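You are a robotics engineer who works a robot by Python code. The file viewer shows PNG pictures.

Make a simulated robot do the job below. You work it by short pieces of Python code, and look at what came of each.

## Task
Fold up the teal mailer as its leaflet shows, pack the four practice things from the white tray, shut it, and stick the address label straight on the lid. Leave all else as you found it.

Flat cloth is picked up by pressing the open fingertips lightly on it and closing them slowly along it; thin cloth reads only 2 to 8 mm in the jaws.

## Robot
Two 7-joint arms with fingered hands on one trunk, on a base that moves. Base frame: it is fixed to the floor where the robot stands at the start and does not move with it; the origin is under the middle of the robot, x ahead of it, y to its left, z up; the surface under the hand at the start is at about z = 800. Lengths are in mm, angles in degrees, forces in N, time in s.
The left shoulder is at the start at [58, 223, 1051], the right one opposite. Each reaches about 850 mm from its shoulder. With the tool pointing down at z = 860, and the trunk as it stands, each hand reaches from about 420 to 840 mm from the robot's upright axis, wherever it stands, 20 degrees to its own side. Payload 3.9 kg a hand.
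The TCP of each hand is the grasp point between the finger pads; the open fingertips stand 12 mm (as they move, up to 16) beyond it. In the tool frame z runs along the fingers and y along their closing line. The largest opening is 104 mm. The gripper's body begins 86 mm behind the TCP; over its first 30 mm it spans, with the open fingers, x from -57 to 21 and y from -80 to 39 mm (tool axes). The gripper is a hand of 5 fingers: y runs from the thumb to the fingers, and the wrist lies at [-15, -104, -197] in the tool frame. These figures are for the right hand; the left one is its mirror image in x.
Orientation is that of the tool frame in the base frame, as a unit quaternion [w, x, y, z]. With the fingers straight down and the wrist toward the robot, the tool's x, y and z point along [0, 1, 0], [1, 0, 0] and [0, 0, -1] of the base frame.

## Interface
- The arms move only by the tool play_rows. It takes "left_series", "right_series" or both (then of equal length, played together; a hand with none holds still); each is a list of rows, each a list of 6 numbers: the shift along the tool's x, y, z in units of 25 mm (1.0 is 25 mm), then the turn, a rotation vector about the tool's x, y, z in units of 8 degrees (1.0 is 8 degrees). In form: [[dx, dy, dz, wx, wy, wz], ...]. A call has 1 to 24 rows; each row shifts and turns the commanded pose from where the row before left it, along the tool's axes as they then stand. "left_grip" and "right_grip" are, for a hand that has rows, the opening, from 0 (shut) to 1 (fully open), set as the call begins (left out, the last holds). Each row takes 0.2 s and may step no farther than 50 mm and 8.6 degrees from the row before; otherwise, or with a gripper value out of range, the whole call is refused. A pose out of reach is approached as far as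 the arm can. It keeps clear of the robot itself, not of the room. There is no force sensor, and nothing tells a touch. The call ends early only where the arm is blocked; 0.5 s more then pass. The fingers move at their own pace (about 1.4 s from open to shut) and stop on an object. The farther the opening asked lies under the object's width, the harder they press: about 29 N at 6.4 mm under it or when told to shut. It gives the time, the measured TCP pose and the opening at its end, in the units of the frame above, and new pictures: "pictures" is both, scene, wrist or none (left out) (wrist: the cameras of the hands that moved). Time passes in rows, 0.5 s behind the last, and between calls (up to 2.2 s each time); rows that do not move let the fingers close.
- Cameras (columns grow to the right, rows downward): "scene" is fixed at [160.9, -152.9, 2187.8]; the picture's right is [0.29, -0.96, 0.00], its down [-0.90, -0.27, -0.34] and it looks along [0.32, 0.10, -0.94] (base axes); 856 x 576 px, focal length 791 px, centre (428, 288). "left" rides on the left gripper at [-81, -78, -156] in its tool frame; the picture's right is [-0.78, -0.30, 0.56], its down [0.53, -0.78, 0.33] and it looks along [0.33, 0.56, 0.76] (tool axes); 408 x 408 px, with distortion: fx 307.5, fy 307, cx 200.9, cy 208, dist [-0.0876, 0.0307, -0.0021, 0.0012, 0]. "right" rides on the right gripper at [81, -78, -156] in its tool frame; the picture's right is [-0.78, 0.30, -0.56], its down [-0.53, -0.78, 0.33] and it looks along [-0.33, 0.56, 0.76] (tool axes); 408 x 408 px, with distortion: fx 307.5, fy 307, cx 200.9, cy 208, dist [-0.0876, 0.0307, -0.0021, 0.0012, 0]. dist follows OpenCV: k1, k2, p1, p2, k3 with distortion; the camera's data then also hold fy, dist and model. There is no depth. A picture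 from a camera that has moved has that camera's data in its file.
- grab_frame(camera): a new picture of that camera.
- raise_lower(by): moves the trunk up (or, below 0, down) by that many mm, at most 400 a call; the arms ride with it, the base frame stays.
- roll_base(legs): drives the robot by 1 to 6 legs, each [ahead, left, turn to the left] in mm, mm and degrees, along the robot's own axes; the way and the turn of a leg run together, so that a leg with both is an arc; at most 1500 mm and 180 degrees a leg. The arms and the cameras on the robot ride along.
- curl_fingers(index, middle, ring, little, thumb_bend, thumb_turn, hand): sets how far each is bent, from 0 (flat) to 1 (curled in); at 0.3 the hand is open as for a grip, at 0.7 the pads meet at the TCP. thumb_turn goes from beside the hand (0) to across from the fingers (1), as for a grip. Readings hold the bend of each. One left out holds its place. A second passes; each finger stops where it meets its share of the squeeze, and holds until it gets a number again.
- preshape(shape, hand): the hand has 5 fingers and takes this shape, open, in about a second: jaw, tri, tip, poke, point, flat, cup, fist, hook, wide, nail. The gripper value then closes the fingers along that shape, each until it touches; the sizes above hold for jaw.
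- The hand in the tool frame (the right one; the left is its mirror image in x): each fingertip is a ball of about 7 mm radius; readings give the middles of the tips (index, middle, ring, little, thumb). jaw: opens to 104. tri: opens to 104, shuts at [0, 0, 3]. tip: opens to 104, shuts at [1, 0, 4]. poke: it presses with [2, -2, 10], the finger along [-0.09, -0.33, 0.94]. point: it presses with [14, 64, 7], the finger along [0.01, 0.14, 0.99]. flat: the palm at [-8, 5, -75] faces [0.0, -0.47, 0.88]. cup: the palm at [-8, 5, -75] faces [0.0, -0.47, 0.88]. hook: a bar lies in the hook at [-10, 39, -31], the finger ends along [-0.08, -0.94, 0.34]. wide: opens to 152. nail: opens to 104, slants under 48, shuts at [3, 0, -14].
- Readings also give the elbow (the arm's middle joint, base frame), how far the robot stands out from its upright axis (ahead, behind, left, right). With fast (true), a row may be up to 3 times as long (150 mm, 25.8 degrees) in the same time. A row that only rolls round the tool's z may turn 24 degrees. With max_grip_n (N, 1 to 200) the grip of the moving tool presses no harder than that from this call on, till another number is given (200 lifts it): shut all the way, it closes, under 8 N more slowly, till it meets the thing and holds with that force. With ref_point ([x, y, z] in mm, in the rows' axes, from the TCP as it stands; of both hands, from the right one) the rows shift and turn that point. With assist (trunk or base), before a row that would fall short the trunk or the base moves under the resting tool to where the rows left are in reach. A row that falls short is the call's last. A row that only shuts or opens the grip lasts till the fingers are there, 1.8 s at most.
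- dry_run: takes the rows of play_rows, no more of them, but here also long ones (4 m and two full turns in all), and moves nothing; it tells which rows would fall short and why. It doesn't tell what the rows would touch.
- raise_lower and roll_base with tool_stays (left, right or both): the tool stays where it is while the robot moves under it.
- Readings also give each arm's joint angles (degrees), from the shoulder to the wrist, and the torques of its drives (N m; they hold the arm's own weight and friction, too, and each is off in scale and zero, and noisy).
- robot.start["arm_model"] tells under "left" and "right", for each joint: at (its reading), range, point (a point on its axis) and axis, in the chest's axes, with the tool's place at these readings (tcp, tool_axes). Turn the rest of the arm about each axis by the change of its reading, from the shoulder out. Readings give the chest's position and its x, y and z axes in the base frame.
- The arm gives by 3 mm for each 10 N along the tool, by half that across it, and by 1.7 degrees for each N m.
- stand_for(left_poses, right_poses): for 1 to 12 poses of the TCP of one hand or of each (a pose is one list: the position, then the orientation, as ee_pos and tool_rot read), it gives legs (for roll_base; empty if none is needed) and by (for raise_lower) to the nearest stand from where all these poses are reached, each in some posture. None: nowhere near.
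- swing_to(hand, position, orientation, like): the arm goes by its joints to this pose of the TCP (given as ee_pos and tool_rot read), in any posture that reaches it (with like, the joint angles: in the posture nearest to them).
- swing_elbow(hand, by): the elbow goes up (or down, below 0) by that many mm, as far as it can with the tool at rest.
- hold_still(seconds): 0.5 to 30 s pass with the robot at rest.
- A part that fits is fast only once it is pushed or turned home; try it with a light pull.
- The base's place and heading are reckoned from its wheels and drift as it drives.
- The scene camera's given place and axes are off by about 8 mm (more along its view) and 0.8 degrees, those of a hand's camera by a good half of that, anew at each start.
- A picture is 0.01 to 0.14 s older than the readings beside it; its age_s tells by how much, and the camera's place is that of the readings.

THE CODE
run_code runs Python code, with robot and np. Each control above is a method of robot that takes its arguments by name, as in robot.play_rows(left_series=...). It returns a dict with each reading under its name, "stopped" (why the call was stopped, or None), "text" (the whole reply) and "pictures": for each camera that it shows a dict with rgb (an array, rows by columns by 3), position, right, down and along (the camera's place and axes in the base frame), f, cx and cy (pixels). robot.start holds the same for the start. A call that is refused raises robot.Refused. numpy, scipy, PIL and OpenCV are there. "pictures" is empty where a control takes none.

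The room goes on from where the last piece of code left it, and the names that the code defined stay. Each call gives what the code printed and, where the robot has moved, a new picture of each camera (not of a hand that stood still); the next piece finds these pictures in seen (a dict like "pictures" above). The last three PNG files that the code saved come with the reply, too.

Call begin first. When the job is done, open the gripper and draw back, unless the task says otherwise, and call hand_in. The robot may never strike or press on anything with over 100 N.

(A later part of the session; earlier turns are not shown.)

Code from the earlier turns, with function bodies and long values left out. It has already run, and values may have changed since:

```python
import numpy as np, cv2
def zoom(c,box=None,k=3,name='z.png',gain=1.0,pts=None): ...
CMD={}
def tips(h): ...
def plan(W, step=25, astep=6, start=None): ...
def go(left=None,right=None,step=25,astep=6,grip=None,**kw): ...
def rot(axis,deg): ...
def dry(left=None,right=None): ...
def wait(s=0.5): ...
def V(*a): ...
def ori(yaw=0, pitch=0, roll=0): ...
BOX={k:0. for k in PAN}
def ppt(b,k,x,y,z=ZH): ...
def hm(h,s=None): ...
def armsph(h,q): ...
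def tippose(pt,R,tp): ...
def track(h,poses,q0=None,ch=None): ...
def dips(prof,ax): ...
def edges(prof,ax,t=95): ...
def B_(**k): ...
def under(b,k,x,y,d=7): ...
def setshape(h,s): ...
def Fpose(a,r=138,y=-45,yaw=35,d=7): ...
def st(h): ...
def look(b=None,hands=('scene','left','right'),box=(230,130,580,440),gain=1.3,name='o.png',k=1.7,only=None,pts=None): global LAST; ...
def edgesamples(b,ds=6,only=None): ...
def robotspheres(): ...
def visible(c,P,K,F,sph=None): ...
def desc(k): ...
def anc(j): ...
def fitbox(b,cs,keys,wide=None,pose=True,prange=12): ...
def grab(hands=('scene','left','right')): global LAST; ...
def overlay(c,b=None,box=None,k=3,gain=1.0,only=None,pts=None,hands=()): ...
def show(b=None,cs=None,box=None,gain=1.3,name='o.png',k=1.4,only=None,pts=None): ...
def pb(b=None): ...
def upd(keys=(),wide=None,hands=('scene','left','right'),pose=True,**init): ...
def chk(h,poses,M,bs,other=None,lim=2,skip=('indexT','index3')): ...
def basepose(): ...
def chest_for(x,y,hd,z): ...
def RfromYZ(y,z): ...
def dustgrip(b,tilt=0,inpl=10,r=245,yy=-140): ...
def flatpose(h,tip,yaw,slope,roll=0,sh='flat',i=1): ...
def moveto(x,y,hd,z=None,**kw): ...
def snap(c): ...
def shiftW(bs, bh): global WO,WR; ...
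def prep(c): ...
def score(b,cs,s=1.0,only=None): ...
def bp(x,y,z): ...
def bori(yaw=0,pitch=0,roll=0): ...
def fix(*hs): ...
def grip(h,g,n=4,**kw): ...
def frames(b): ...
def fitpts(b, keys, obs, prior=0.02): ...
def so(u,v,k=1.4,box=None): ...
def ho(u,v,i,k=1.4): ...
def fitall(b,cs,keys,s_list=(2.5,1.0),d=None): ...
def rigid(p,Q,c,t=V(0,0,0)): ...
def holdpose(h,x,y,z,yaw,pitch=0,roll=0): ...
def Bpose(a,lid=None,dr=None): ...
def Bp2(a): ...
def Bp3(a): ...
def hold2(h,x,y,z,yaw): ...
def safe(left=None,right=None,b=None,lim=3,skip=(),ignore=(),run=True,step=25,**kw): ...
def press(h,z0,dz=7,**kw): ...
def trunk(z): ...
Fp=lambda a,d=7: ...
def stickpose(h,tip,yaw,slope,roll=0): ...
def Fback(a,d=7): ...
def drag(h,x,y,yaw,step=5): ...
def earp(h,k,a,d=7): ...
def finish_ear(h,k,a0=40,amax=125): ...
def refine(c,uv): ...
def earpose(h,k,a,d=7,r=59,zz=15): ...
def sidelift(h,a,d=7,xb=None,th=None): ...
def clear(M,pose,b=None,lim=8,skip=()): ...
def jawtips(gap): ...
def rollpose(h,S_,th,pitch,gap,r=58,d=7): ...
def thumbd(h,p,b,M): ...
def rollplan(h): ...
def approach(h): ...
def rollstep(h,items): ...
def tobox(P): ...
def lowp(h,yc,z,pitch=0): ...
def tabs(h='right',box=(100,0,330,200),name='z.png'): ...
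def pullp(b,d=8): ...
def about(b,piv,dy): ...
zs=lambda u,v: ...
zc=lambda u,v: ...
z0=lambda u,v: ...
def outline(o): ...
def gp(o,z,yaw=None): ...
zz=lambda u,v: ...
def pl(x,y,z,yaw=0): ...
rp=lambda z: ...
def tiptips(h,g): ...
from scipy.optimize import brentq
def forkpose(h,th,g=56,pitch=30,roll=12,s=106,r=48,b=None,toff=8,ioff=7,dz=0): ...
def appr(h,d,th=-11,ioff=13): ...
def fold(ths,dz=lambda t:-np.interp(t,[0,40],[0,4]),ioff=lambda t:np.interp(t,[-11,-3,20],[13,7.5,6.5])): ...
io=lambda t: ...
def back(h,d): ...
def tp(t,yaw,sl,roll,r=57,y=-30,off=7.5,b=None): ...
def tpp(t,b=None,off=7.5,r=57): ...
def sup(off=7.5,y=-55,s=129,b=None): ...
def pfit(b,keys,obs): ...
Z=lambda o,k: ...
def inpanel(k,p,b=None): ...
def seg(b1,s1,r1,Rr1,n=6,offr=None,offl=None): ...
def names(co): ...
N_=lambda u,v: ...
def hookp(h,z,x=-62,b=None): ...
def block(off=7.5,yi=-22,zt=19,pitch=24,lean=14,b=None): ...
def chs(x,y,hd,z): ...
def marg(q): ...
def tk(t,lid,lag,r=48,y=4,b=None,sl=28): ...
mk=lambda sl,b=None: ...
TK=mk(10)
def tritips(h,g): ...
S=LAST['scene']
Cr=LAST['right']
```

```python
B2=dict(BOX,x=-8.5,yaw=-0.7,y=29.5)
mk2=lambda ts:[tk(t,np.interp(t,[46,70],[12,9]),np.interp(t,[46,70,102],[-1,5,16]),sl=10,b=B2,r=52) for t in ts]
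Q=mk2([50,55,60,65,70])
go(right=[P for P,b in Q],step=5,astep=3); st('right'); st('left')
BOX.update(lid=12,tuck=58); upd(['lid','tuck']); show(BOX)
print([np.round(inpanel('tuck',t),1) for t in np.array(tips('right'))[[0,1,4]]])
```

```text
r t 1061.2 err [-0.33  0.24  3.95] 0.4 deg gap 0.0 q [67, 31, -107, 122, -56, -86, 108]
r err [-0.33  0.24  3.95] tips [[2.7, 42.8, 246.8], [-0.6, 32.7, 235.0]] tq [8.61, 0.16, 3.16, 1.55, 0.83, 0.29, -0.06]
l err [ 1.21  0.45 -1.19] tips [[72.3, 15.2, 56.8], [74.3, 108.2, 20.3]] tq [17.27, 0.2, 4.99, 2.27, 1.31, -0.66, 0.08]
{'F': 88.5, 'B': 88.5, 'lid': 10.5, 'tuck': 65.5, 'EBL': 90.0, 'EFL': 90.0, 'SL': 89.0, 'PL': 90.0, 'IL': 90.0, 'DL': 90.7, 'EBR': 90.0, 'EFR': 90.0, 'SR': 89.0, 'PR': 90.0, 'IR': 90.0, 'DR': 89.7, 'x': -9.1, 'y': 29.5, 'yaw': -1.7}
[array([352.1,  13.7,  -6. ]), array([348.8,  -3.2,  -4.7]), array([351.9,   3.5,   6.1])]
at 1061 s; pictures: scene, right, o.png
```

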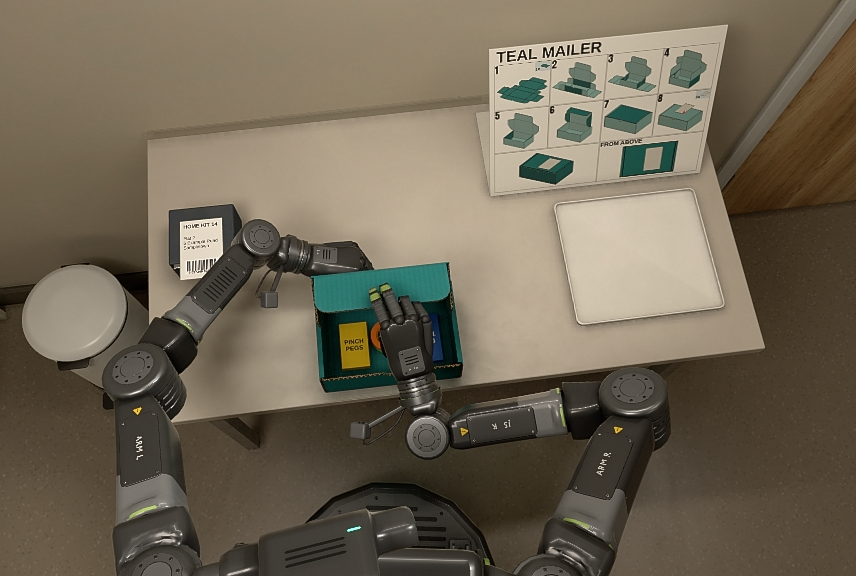

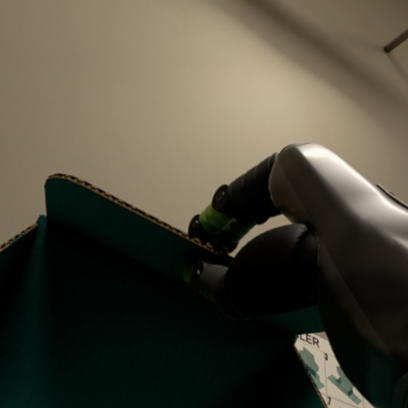

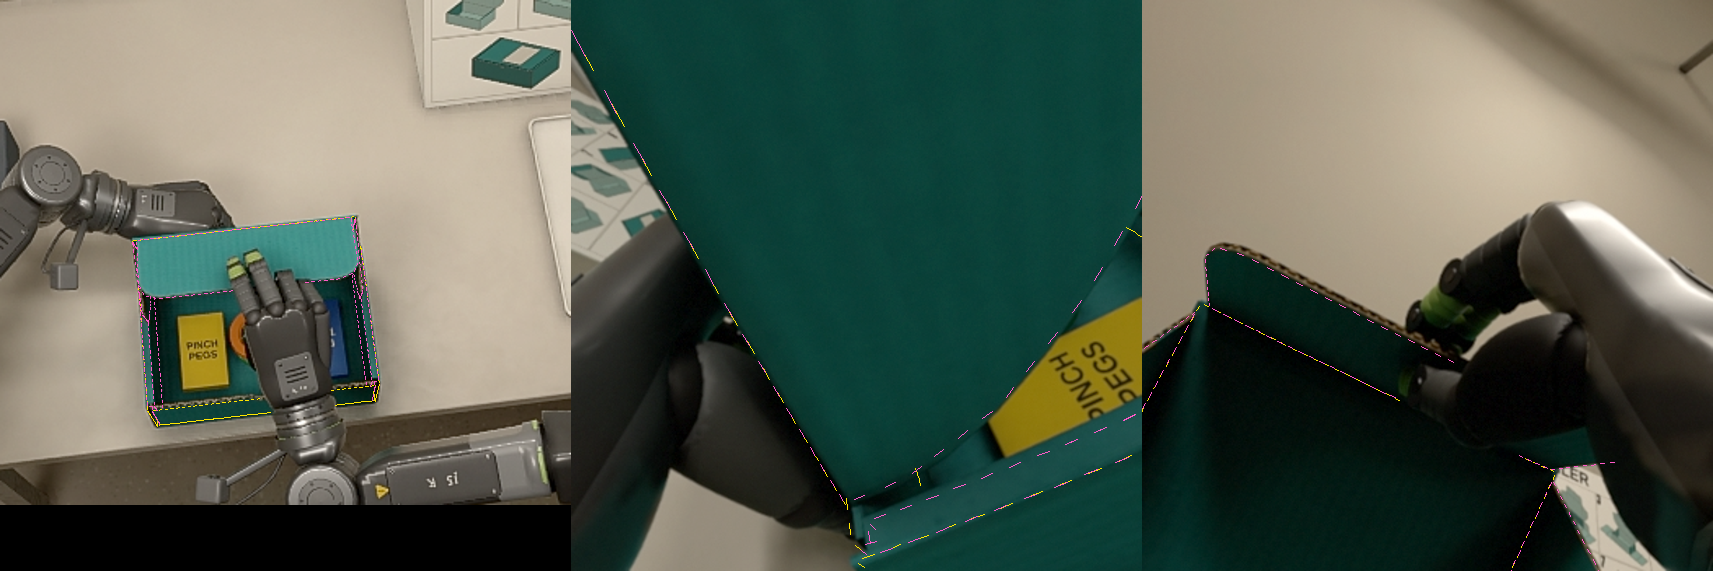

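```python
mk2=lambda ts:[tk(t,np.interp(t,[46,70],[12,9]),np.interp(t,[46,70,105],[-1,5,18]),sl=10,b=B2,r=52) for t in ts]
Q=mk2([76,82,88,94,100,105])
print(clear(hm('right'),Q[-1][0],Q[-1][1],lim=8,skip=('indexT','middleT','thumbT')))
go(right=[P for P,b in Q],step=5,astep=3); st('right'); st('left')
BOX.update(lid=10,tuck=101); upd(['lid','tuck']); show(BOX)
print([np.round(inpanel('tuck',t),1) for t in np.array(tips('right'))[[0,1,4]]])
```

```text
{'tuck:index3': 1.1, 'tuck:middle3': 0.1, 'tuck:thumb2': 3.2, 'tuck:thumb3': -0.1}
r t 1064.2 err [ 0.26 -0.18  4.6 ] 1.1 deg gap 0.0 q [60, 25, -113, 100, -84, -94, 121]
r err [ 0.26 -0.18  4.6 ] tips [[4.2, 42.4, 217.0], [7.6, 31.9, 204.9]] tq [7.05, 0.6, 1.83, 2.24, 2.04, 0.68, -0.03]
l err [ 1.12  0.49 -1.19] tips [[73.2, 14.4, 56.2], [74.5, 108.1, 20.8]] tq [17.05, 0.01, 4.87, 2.27, 1.23, -0.62, 0.12]
{'F': 88.5, 'B': 88.5, 'lid': 10.0, 'tuck': 102.0, 'EBL': 90.0, 'EFL': 90.0, 'SL': 89.0, 'PL': 90.0, 'IL': 90.0, 'DL': 90.7, 'EBR': 90.0, 'EFR': 90.0, 'SR': 89.0, 'PR': 90.0, 'IR': 90.0, 'DR': 89.7, 'x': -8.0, 'y': 29.5, 'yaw': -1.5}
[array([349.8,  13.2,  -5.1]), array([346.6,  -4.1,  -4.3]), array([350.5,   2.8,   7.6])]
at 1064 s; pictures: scene, right, o.png
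```

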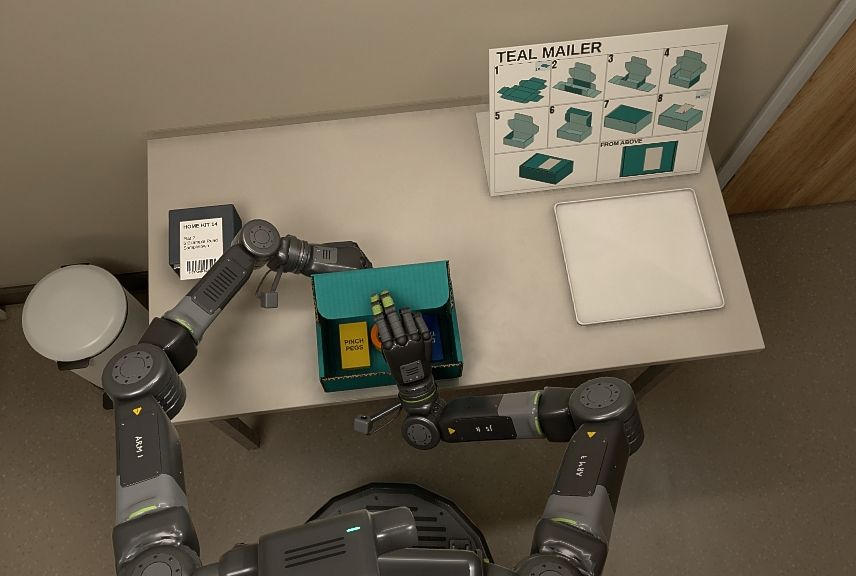

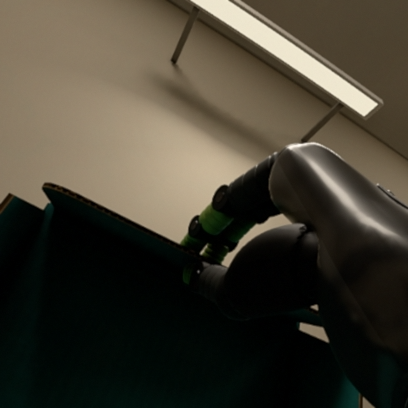

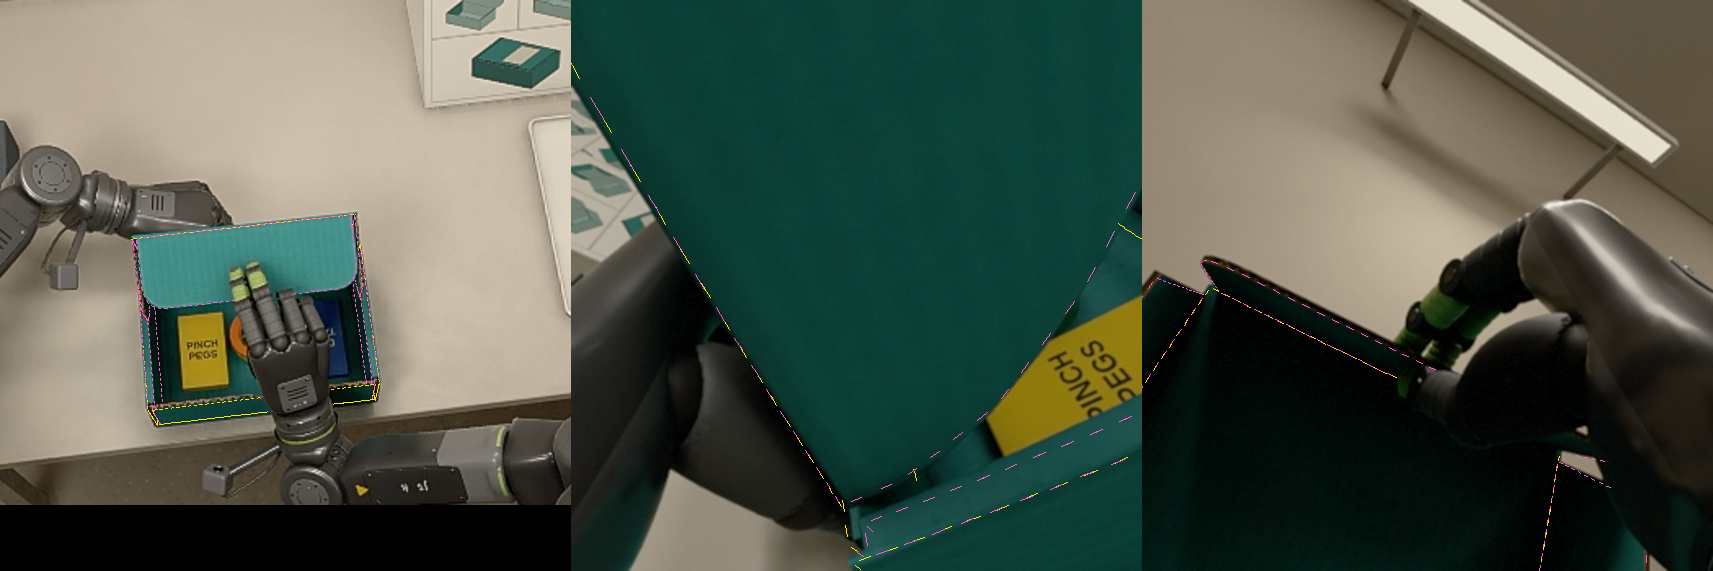

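```python
Q=[tk(t,l,g,sl=10,b=B2,r=52) for t,l,g in [(97,10,15),(88,11,11),(79,12,7),(70,13,4)]]
go(right=[P for P,b in Q],step=6,astep=4); st('right')
grip('right',40/104,n=5); wait(.8)
p,R=CMD['right']; go(right=[(p-R[:,2]*60,R)],step=12); wait(1)
BOX.update(lid=14,tuck=68); upd(['lid','tuck']); show(BOX)
```

```text
r t 1067.0 err [2.12 0.46 1.03] 0.2 deg gap 0.0 q [65, 30, -110, 120, -64, -88, 110]
r err [2.12 0.46 1.03] tips [[-6.0, 43.8, 237.8], [-6.9, 34.1, 226.3]] tq [10.57, 0.22, 4.76, 3.31, -0.89, -0.17, 0.12]
r t 1069.4 err [ 2.93  0.29 -0.37] 0.3 deg gap 39.3 q [65, 30, -110, 119, -64, -88, 110]
r t 1072.5 err [ 3.59  1.37 -0.06] 0.3 deg gap 39.3 q [62, 34, -112, 130, -69, -93, 103]
{'F': 88.5, 'B': 88.5, 'lid': 10.5, 'tuck': 70.0, 'EBL': 90.0, 'EFL': 90.0, 'SL': 89.0, 'PL': 90.0, 'IL': 90.0, 'DL': 90.7, 'EBR': 90.0, 'EFR': 90.0, 'SR': 89.0, 'PR': 90.0, 'IR': 90.0, 'DR': 89.7, 'x': -14.7, 'y': 28.5, 'yaw': -1.2}
at 1073 s; pictures: scene, right, left, o.png
```

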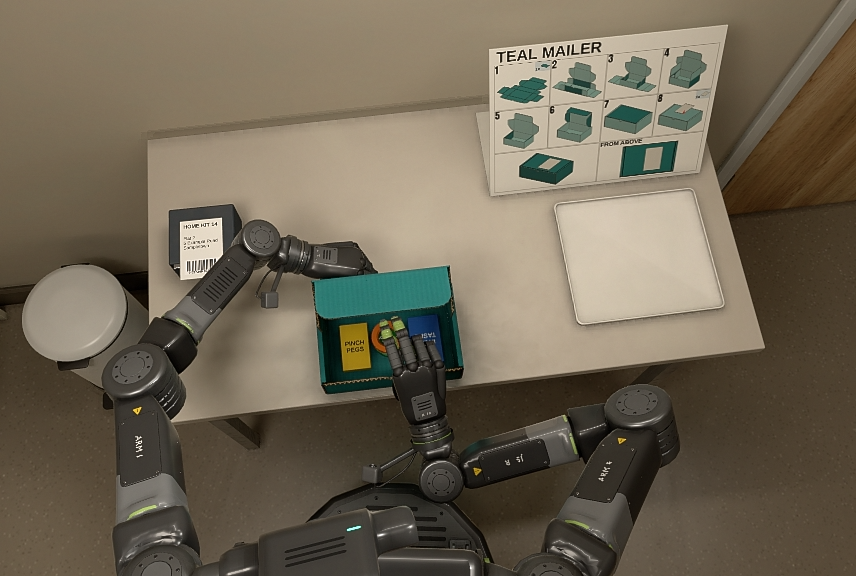

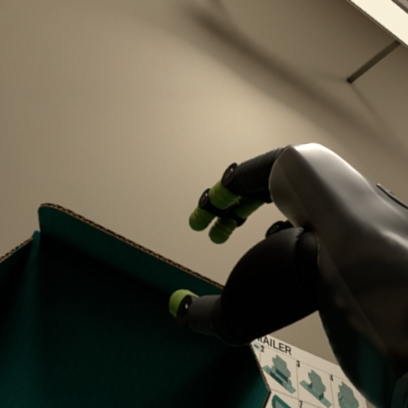

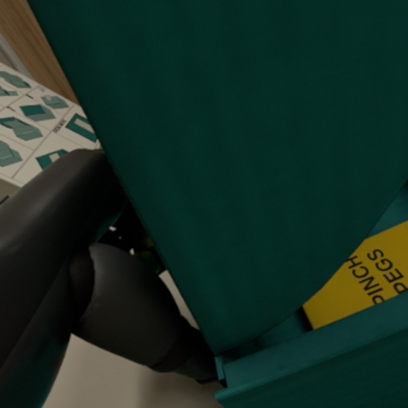

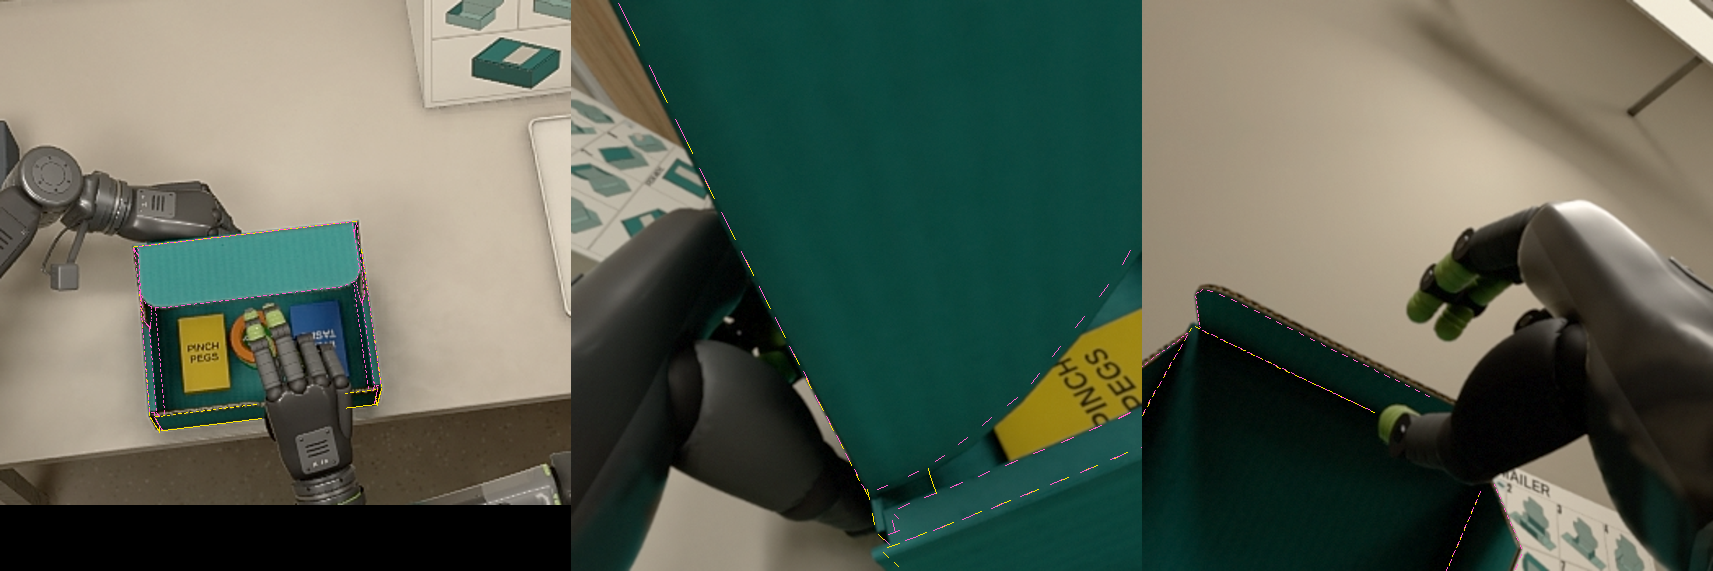

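```python
def cgrip(L,t,g=51,r=50,y=0,b=None,pmin=-10,toff=8,ioff=7,sl=0):
    b=dict(b or BOX,lid=L,tuck=t); TT=tritips('right',g); T=ppt(b,'tuck',304+r,y,-toff); tl,Rl=frames(b)['lid']
    def P(pi):
        R=ori(b['yaw'],pi); return tippose(T,rot(R[:,1],sl)@R,TT[4])
    def f(pi):
        p,R=P(pi); return -((p+R@TT[0]-tl)@Rl)[2]-ioff
    g_=np.arange(80,-60,-2.); v=[f(x) for x in g_]
    i=next((k for k in range(len(v)-1) if v[k]>0>=v[k+1]),None)
    pi=brentq(f,g_[i+1],g_[i]) if i is not None else -60
    pi=max(pi,pmin); p,R=P(pi)
    return (p,R),b,pi,(p+R@TT[0]-tl)@Rl
SCH=[(10.5,68),(15,71),(20,73),(25,74.5),(30,76),(35,78),(40,81),(45,85),(50,90),(54,96),(57,101),(60,103),(63,103),(66,102),(69,100)]
Mr=hm('right',tritips('right',51))
for L,t in SCH:
    P,b,pi,I=cgrip(L,t); print(L,t,round(pi),np.round(I),np.round(tobox(ppt(b,'tuck',375,0,0))),clear(Mr,P,b,lim=4,skip=('indexT','middleT')))
print(np.round(tobox(ppt(BOX,'F',-155,50,3)),1))
print(clear(hm('left'),block(yi=-45),BOX,lim=8),clear(hm('left'),block(yi=-45),dict(BOX,lid=70),lim=8))
```

```text
10.5 68 -10 [309.   8. -18.] [-13.  -0. 244.] {'tuck:thumbT': 0.0}
15 71 -10 [302.   8. -15.] [-26.  -0. 233.] {'tuck:thumbT': 0.0}
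20 73 -10 [295.   8. -11.] [-39.   0. 220.] {'tuck:thumbT': -0.0}
25 74.5 -10 [289.   8.  -7.] [-51.   0. 208.] {'tuck:thumbT': -0.0}
30 76 -5 [288.   8.  -7.] [-61.   0. 194.] {'tuck:thumbT': -0.0}
35 78 1 [288.   8.  -7.] [-70.  -0. 179.] {'tuck:thumbT': -0.0}
40 81 8 [287.   8.  -7.] [-76.   0. 162.] {'tuck:thumbT': 0.0}
45 85 15 [285.   8.  -7.] [-80.   0. 145.] {'tuck:thumbT': 0.0}
50 90 22 [283.   8.  -7.] [-81.  -0. 126.] {'tuck:thumbT': -0.0}
54 96 27 [279.   8.  -7.] [-78.   0. 110.] {'tuck:thumbT': -0.0}
57 101 30 [275.   8.  -7.] [-73.   0.  99.] {'lid:ring1': 3.9, 'lid:ring2': 3.9, 'tuck:ring1': 3.9, 'tuck:ring2': 3.9, 'tuck:thumbT': -0.0}
60 103 33 [273.   8.  -7.] [-72.   0.  90.] {'lid:ring1': 3.0, 'lid:ring2': 3.0, 'tuck:ring1': 3.0, 'tuck:ring2': 3.0, 'tuck:thumbT': -0.0}
63 103 36 [273.   8.  -7.] [-72.  -0.  83.] {'lid:ring1': 3.0, 'lid:ring2': 3.0, 'tuck:ring1': 3.0, 'tuck:ring2': 3.0, 'tuck:thumbT': -0.0}
66 102 39 [274.   8.  -7.] [-73.  -0.  75.] {'lid:ring1': 3.4, 'lid:ring2': 3.4, 'tuck:ring1': 3.4, 'tuck:ring2': 3.4, 'tuck:thumbT': -0.0}
69 100 42 [276.   8.  -7.] [-75.   0.  68.] {'F:thumbT': 0.8, 'tuck:thumbT': -0.0}
[-77.5  50.   79.5]
{'B:index2': 1.6, 'B:index3': 0.3, 'B:indexT': -0.6, 'B:thumb1': 4.7, 'B:thumb2': 2.6, 'B:thumb3': 1.1, 'B:thumbT': 0.3, 'lid:index1': 8.0, 'lid:index2': 2.2, 'lid:index3': 2.2, 'lid:thumb1': 5.4, 'lid:thumb2': 7.4} {'B:index2': 1.6, 'B:index3': 0.3, 'B:indexT': -0.6, 'B:thumb1': 4.7, 'B:thumb2': 2.6, 'B:thumb3': 1.1, 'B:thumbT': 0.3, 'lid:index2': 2.2, 'lid:index3': 2.2, 'lid:thumb1': 5.4, 'lid:thumb2': 7.4}
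at 1073 s; pictures: none, as the robot has not moved
```

```python
p,R=CMD['left']; PBk=block(yi=-45,off=7.5)
go(left=[(p+V(7,0,0),R),(PBk[0]+V(7,0,0),PBk[1]),PBk],step=8); fix('left')
P0=cgrip(10.5,68)[0]; hov=(P0[0]+V(0,0,25),P0[1])
p,R=CMD['right']
path=[(p+V(-10,-10,70),R),(V(-50,10,330),ori(0,35)),(hov[0]+V(0,0,30),hov[1]),hov]
dry(right=path+[cgrip(L,t)[0] for L,t in SCH[::2]])
safe(right=path,lim=4,step=25,grip={'right':51/104}); fix('right'); st('right'); st('left')
upd([]); show(BOX)
```

```text
l t 1075.0 err [1.37 0.31 0.01] 0.3 deg gap 93.9 q [65, 18, -80, 46, 137, -63, -79]
right hand would fall short: row 2, 3 (row 2: joint 4 at its end (1 is at the shoulder); short by 26.0 mm and 37.0 degrees; another posture of the arm reaches the last pose; with assist the robot looks for a place from which the rows are in reach)
right fingertips at the last pose, as now bent (base frame): [[469.0, 15.0, 928.0], [477.0, -1.0, 929.0], [425.0, -42.0, 950.0], [425.0, -55.0, 954.0], [436.0, -9.0, 893.0]]
n 44 {'right ik': (25.5, [70, 26, -83, 142, -16, -102, 78])}
Traceback (most recent call last):
  File "code167", line 7, in <module>
    safe(right=path,lim=4,step=25,grip={'right':51/104}); fix('right'); st('right'); st('left')
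    ~~~~^^^^^^^^^^^^^^^^^^^^^^^^^^^^^^^^^^^^^^^^^^^^^^^^
  File "code49", line 18, in safe
    if bad: print('n',n,bad); raise RuntimeError('unsafe')
                              ^^^^^^^^^^^^^^^^^^^^^^^^^^^^
RuntimeError: unsafe
at 1076 s; pictures: scene, left
```

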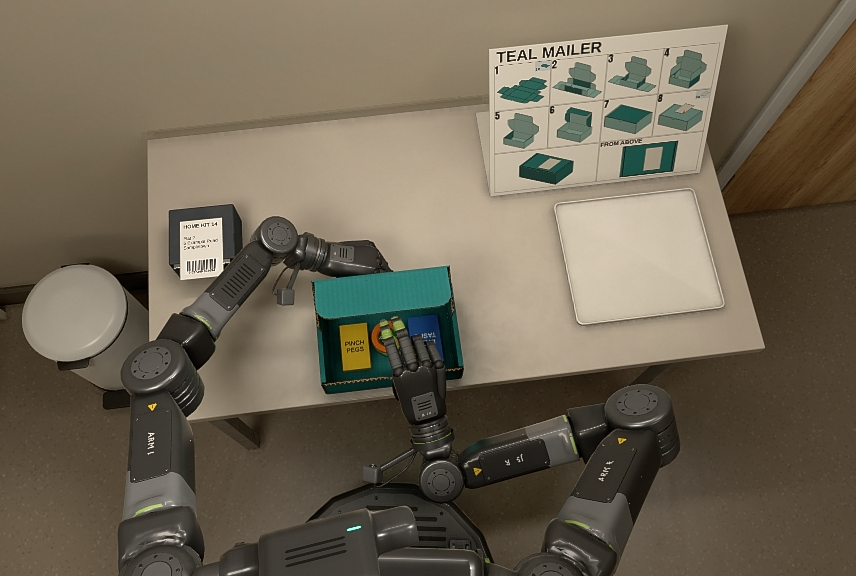

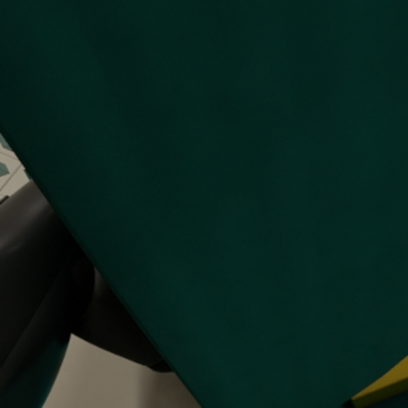

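```python
p,R=CMD['right']
path=[(p+V(0,40,8),R),(V(-62,105,275),ori(0,50)),(V(-40,100,300),ori(0,22)),(V(-5,60,305),ori(0,0)),(hov[0]+V(0,0,15),hov[1]),hov]
dry(right=path+[cgrip(L,t)[0] for L,t in SCH[::2]])
safe(right=path,lim=4,step=25,grip={'right':51/104}); fix('right'); st('right'); st('left')
upd([]); show(BOX)
```

```text
every row is in reach
right fingertips at the last pose, as now bent (base frame): [[470.0, 15.0, 928.0], [478.0, -1.0, 929.0], [425.0, -42.0, 950.0], [425.0, -55.0, 954.0], [436.0, -9.0, 893.0]]
n 43 {'right ik': (47.9, [47, -21, -19, 103, -10, -113, 10])}
Traceback (most recent call last):
  File "code168", line 4, in <module>
    safe(right=path,lim=4,step=25,grip={'right':51/104}); fix('right'); st('right'); st('left')
    ~~~~^^^^^^^^^^^^^^^^^^^^^^^^^^^^^^^^^^^^^^^^^^^^^^^^
  File "code49", line 18, in safe
    if bad: print('n',n,bad); raise RuntimeError('unsafe')
                              ^^^^^^^^^^^^^^^^^^^^^^^^^^^^
RuntimeError: unsafe
at 1076 s; pictures: scene
```

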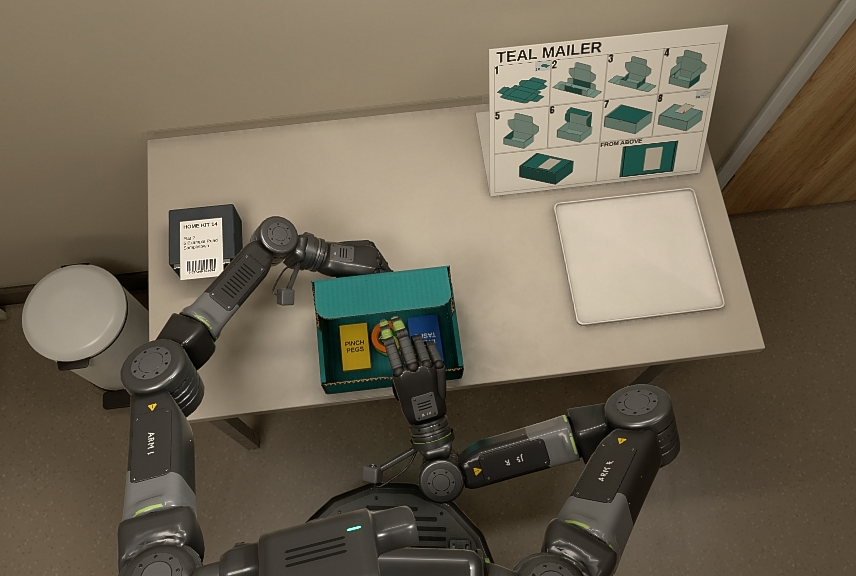

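```python
CG=dict(pmin=-2,sl=6)
P0=cgrip(10.5,68,**CG)[0]; hov=(P0[0]+V(0,0,18),P0[1])
path=[(p+V(0,40,8),R),(V(-62,95,275),ori(0,50)),(V(-45,85,295),ori(0,24)),(V(-10,50,295),hov[1]),hov]
fine=plan({'right':path},40,8)['right']; print(len(fine))
rr=dry(right=fine+[cgrip(L,t,**CG)[0] for L,t in SCH[::2]][:24-len(fine)])
M_=hm('right'); bad=[(i,c) for i,P in enumerate(plan({'right':path},8,3)['right']) for c in [clear(M_,P,BOX,lim=5)] if c]; print(bad)
if rr['text'].startswith('every') and not bad:
    go(right=path,step=25,grip={'right':51/104}); fix('right'); st('right'); st('left')
    upd([]); show(BOX)
```

```text
16
every row is in reach
right fingertips at the last pose, as now bent (base frame): [[469.0, 15.0, 929.0], [478.0, 0.0, 928.0], [429.0, -46.0, 948.0], [430.0, -60.0, 951.0], [436.0, -10.0, 893.0]]
[]
r t 1080.2 err [ 1.68 -0.78 -1.71] 0.3 deg gap 49.1 q [79, 20, -63, 104, 52, -95, 65]
r err [0.97 1.22 0.79] tips [[60.9, 36.6, 263.3], [-4.1, 29.0, 266.1]] tq [15.19, -0.76, 6.25, 1.38, -0.74, 0.39, -0.03]
l err [-0.32 -0.   -0.49] tips [[70.0, -18.2, 60.5], [73.9, 82.0, 18.5]] tq [17.91, 0.38, 5.12, 1.49, 1.0, -0.03, -0.1]
{'F': 88.5, 'B': 88.5, 'lid': 10.5, 'tuck': 70.0, 'EBL': 90.0, 'EFL': 90.0, 'SL': 89.0, 'PL': 90.0, 'IL': 90.0, 'DL': 90.7, 'EBR': 90.0, 'EFR': 90.0, 'SR': 89.0, 'PR': 90.0, 'IR': 90.0, 'DR': 89.7, 'x': -15.0, 'y': 29.1, 'yaw': -1.6}
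at 1081 s; pictures: scene, right, o.png
```

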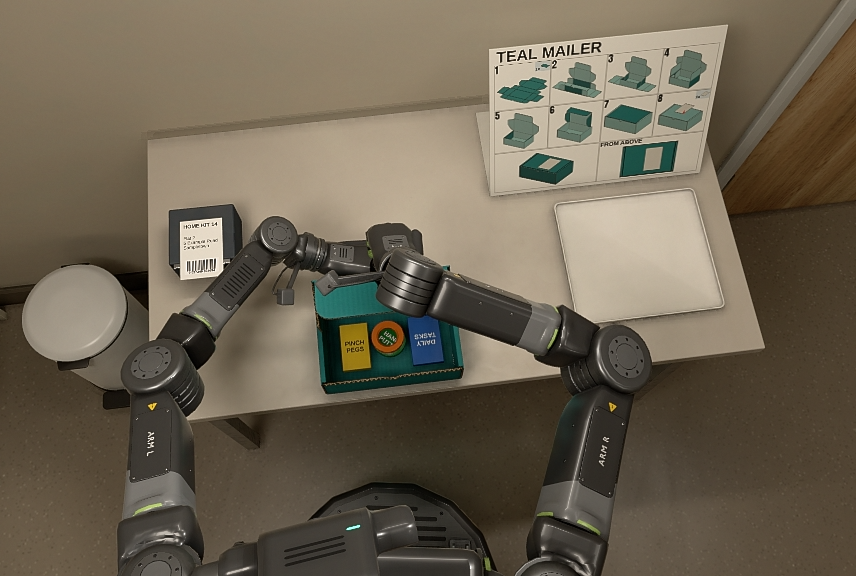

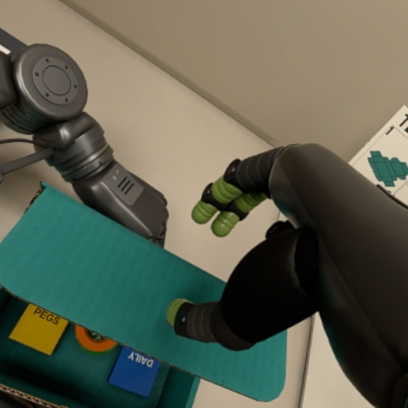

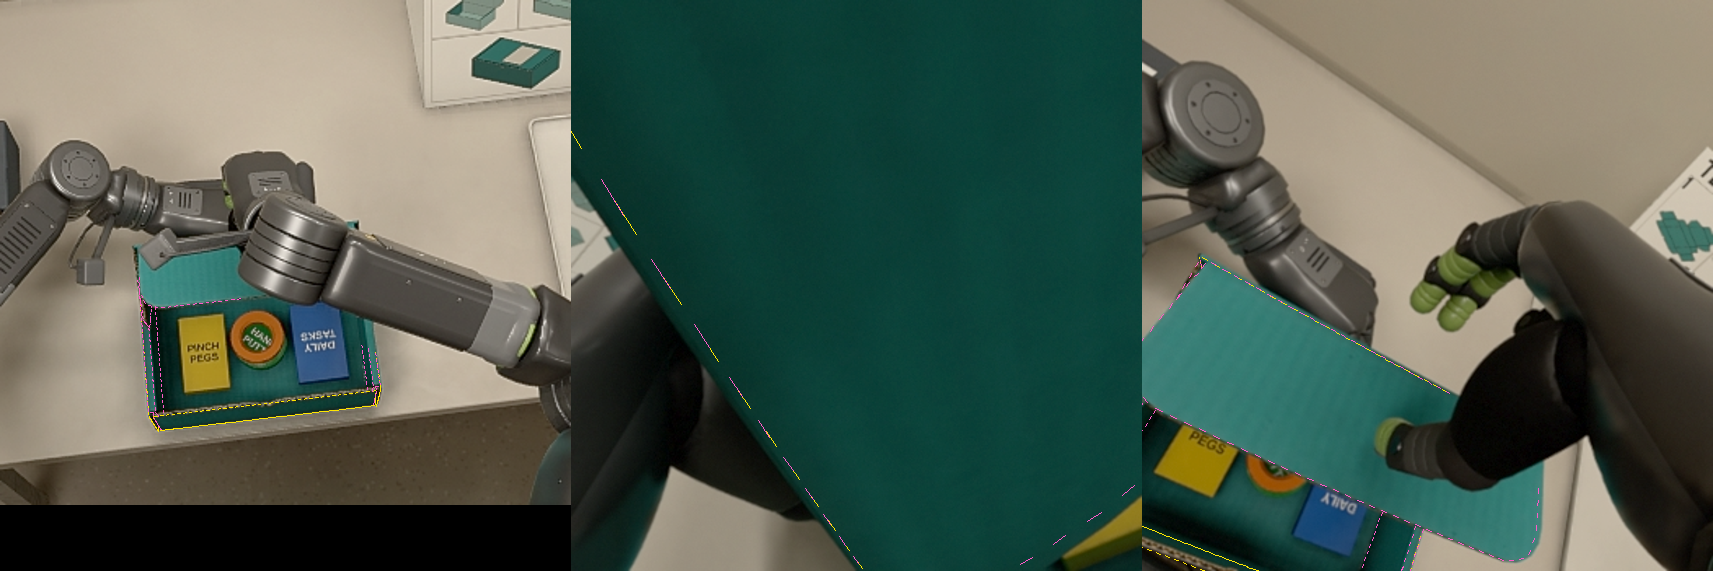

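```python
B3=dict(BOX,x=-13.5,yaw=-1.2)
SCH1=[(10.5,68),(12,71.5),(15,74),(20,77),(25,79),(30,80.5),(35,82),(39,83.5),(42,85)]
go(right=[cgrip(L,t,b=B3,**CG)[0] for L,t in SCH1],step=6,astep=3); st('right'); st('left')
BOX.update(lid=42,tuck=83); upd(['lid','tuck']); show(BOX)
print([np.round(inpanel(k,t),1) for k,t in zip(('lid','lid','tuck'),np.array(tips('right'))[[0,1,4]])])
```

```text
r t 1086.2 err [0.06 1.17 1.47] 0.3 deg gap 51.0 q [66, 28, -75, 129, 27, -93, 80]
r err [0.06 1.17 1.47] tips [[-13.1, 38.9, 185.0], [-77.0, 31.3, 174.0]] tq [11.13, -0.38, 4.68, 2.0, -1.15, -0.03, -0.04]
l err [-0.59 -0.1  -0.29] tips [[69.7, -18.3, 60.7], [73.6, 81.9, 18.7]] tq [18.1, 0.26, 5.18, 0.94, 1.01, -0.05, -0.11]
{'F': 88.5, 'B': 88.5, 'lid': 42.0, 'tuck': 82.5, 'EBL': 90.0, 'EFL': 90.0, 'SL': 89.0, 'PL': 90.0, 'IL': 90.0, 'DL': 90.7, 'EBR': 90.0, 'EFR': 90.0, 'SR': 89.0, 'PR': 90.0, 'IR': 90.0, 'DR': 89.7, 'x': -14.5, 'y': 29.4, 'yaw': -1.5}
[array([285.8,   9.5,  -7.9]), array([283.3,  -8.5,  -7.8]), array([351.7,   0.2,  -7.2])]
at 1086 s; pictures: scene, right, o.png
```

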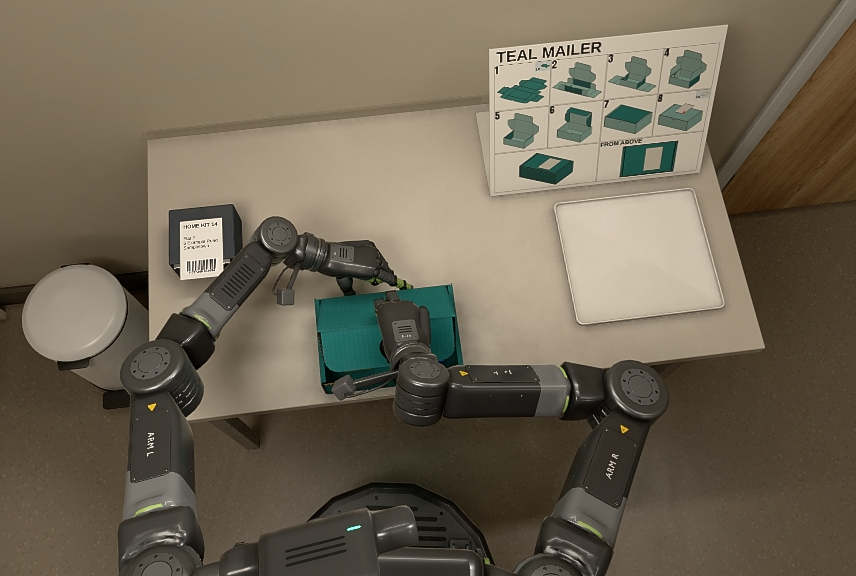

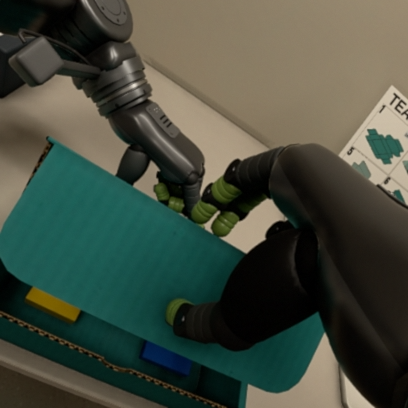

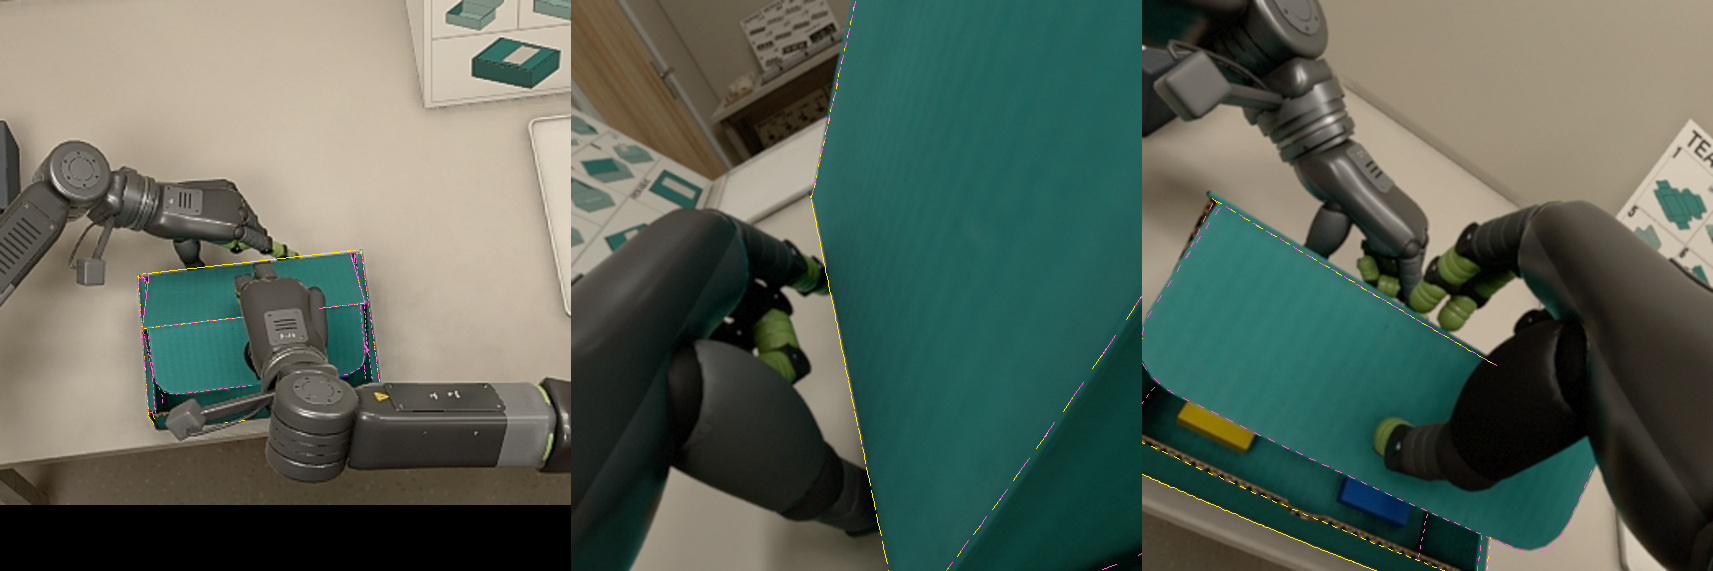

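```python
SCH2=[(45,87.5),(48,91),(51,95),(54,99),(56,102),(58,105)]
go(right=[cgrip(L,t,b=B3,**CG)[0] for L,t in SCH2],step=5,astep=3); st('right'); st('left')
BOX.update(lid=58,tuck=101); upd(['lid','tuck']); show(BOX)
print([np.round(inpanel(k,t),1) for k,t in zip(('lid','lid','tuck'),np.array(tips('right'))[[0,1,4]])]); print(tobox(ppt(BOX,'tuck',375,0,0)))
```

```text
r t 1089.0 err [-1.18 -0.37  1.24] 0.5 deg gap 51.2 q [56, 32, -90, 133, -12, -88, 88]
r err [-1.18 -0.37  1.24] tips [[-28.1, 37.7, 151.4], [-84.7, 29.9, 119.6]] tq [9.72, 1.22, 4.21, 2.51, -1.63, 0.09, 0.03]
l err [-0.58 -0.32 -0.19] tips [[69.7, -18.5, 60.8], [73.7, 83.2, 18.8]] tq [17.79, 0.03, 4.76, 1.08, 1.03, -0.28, -0.11]
{'F': 88.5, 'B': 88.5, 'lid': 57.5, 'tuck': 93.0, 'EBL': 90.0, 'EFL': 90.0, 'SL': 89.0, 'PL': 90.0, 'IL': 90.0, 'DL': 90.7, 'EBR': 90.0, 'EFR': 90.0, 'SR': 89.0, 'PR': 90.0, 'IR': 90.0, 'DR': 89.7, 'x': -13.4, 'y': 29.2, 'yaw': -1.4}
[array([273.1,   8.2,  -5.6]), array([270.5,  -9.8,  -5.5]), array([354.8,  -1. ,   0.8])]
[-82.34   0.   102.71]
at 1089 s; pictures: scene, right, o.png
```

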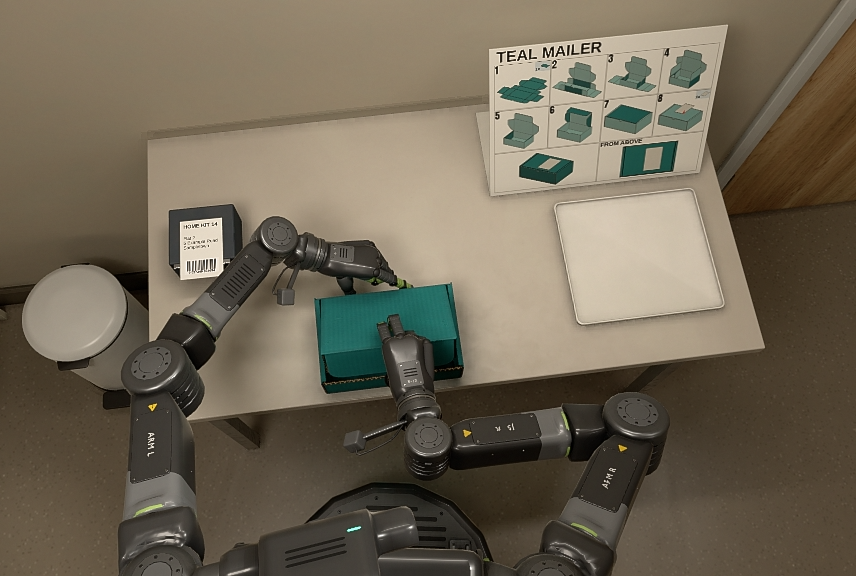

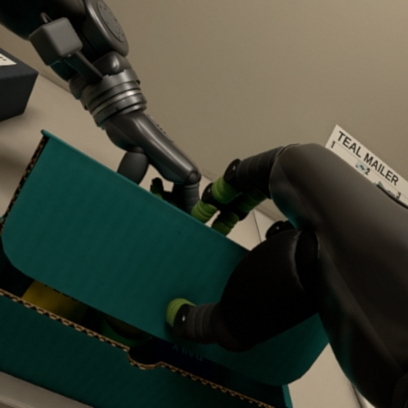

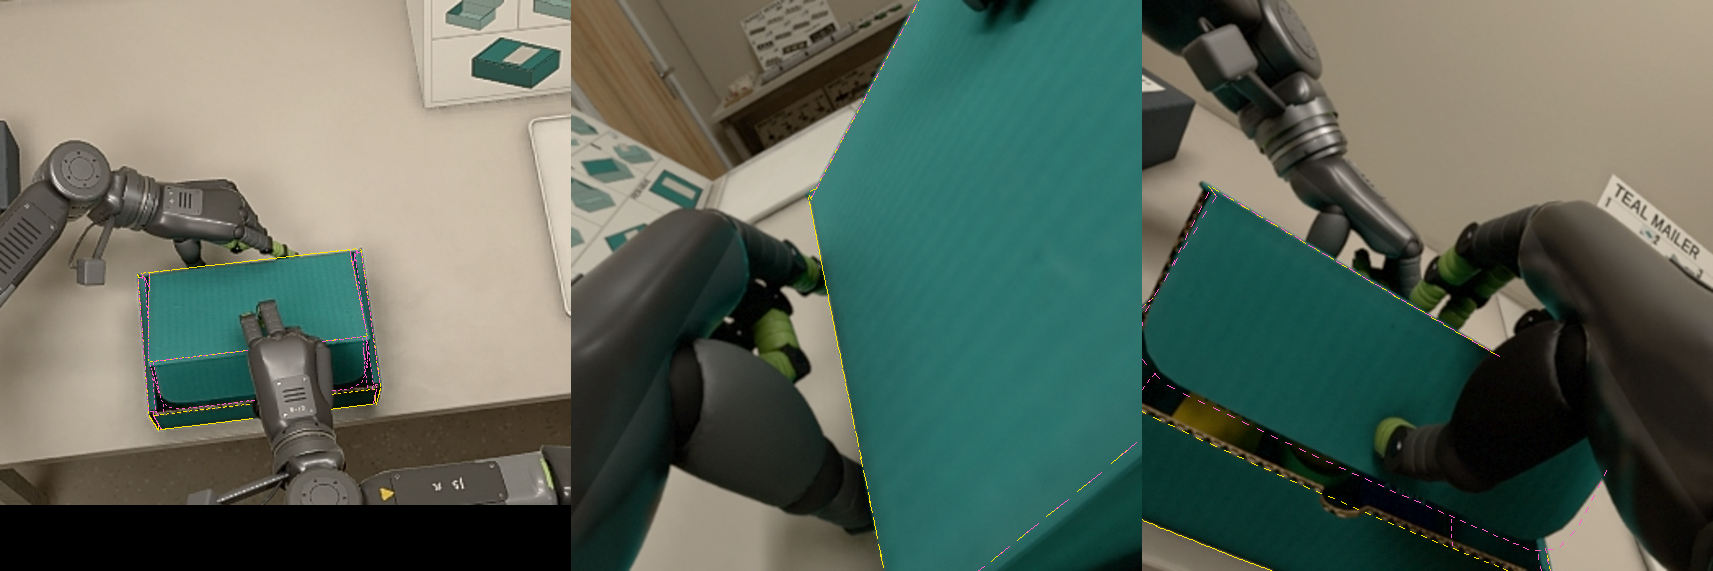

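```python
BOX.update(lid=57.5,tuck=102.5); show(BOX); print(tobox(ppt(BOX,'tuck',375,0,0)))
zoom(LAST['scene'],(305,320,475,405),6,'z1.png',gain=1.6,pts=np.array([ppt(BOX,'tuck',375,y,0) for y in (-85,-60,40,60,85)]))
```

```text
[-71.9    0.    97.28]
at 1089 s; pictures: o.png, z1.png
```

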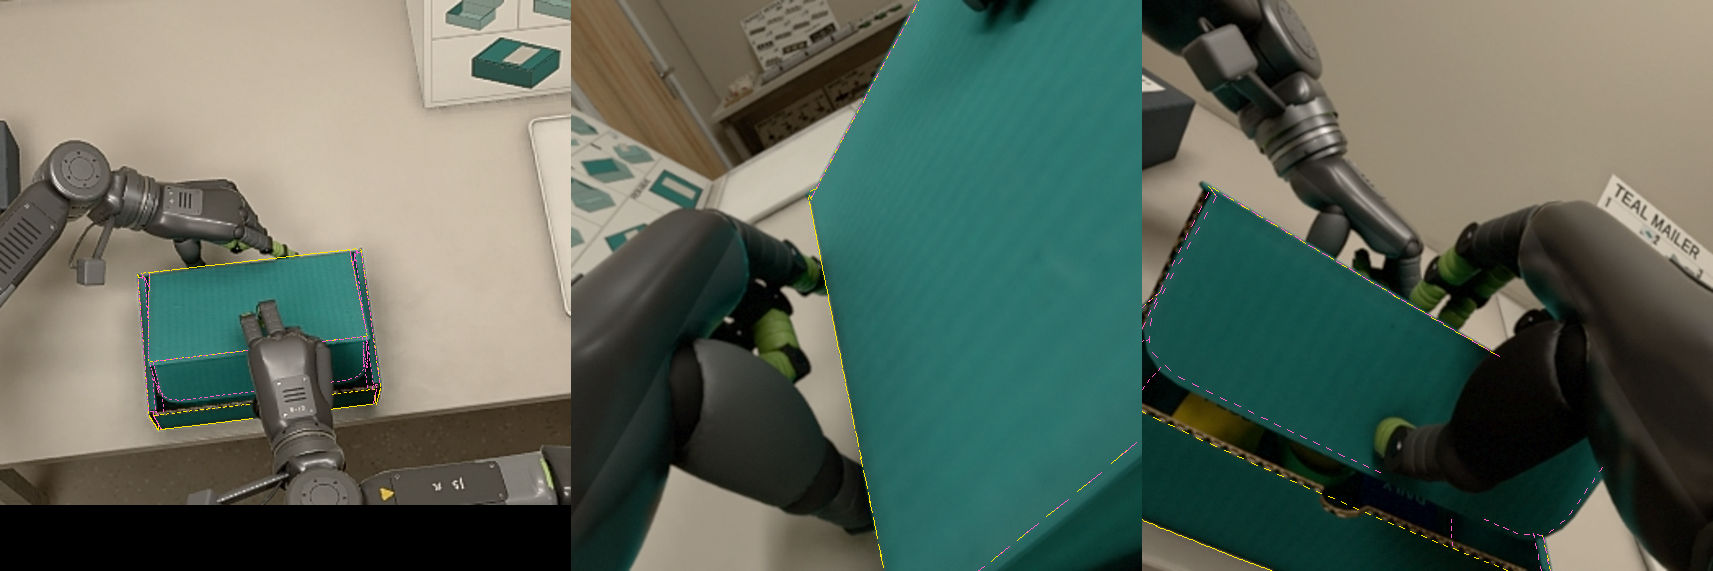

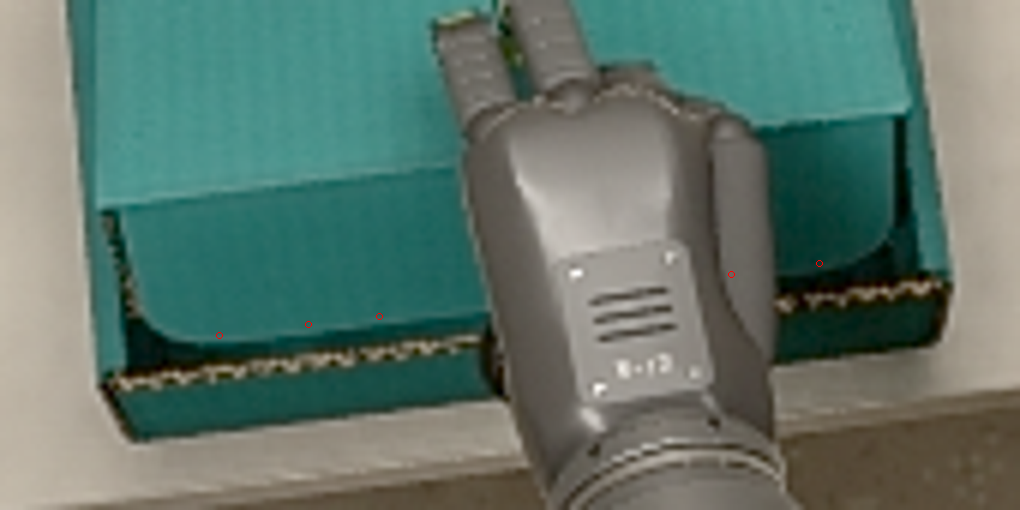

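```python
SCH3=[(60,106),(62,106),(64,106),(66,105),(68,104)]
go(right=[cgrip(L,t,b=B3,**CG)[0] for L,t in SCH3],step=4,astep=2); st('right'); st('left')
BOX.update(lid=67.5,tuck=101); upd(['lid']); show(BOX)
print([np.round(inpanel(k,t),1) for k,t in zip(('lid','lid','tuck'),np.array(tips('right'))[[0,1,4]])])
zoom(LAST['scene'],(305,320,475,405),6,'z1.png',gain=1.6)
```

```text
r t 1091.4 err [-0.31  1.05  2.03] 0.3 deg gap 50.6 q [51, 32, -98, 130, -33, -87, 94]
r err [-0.31  1.05  2.03] tips [[-38.9, 39.2, 135.2], [-89.2, 31.3, 93.4]] tq [9.48, 1.82, 4.46, 3.94, -1.54, -0.04, -0.06]
l err [-0.09 -0.22 -0.19] tips [[69.4, -18.0, 61.7], [74.3, 79.7, 19.9]] tq [16.75, 0.37, 4.81, 1.83, 1.11, -0.5, -0.03]
{'F': 88.5, 'B': 88.5, 'lid': 67.5, 'tuck': 101.0, 'EBL': 90.0, 'EFL': 90.0, 'SL': 89.0, 'PL': 90.0, 'IL': 90.0, 'DL': 90.7, 'EBR': 90.0, 'EFR': 90.0, 'SR': 89.0, 'PR': 90.0, 'IR': 90.0, 'DR': 89.7, 'x': -13.2, 'y': 29.5, 'yaw': -1.6}
[array([273.6,   9. ,  -6.7]), array([271.1,  -8.9,  -6.7]), array([353.8,  -0.3,  -6.5])]
at 1091 s; pictures: scene, right, left, o.png, z1.png
```

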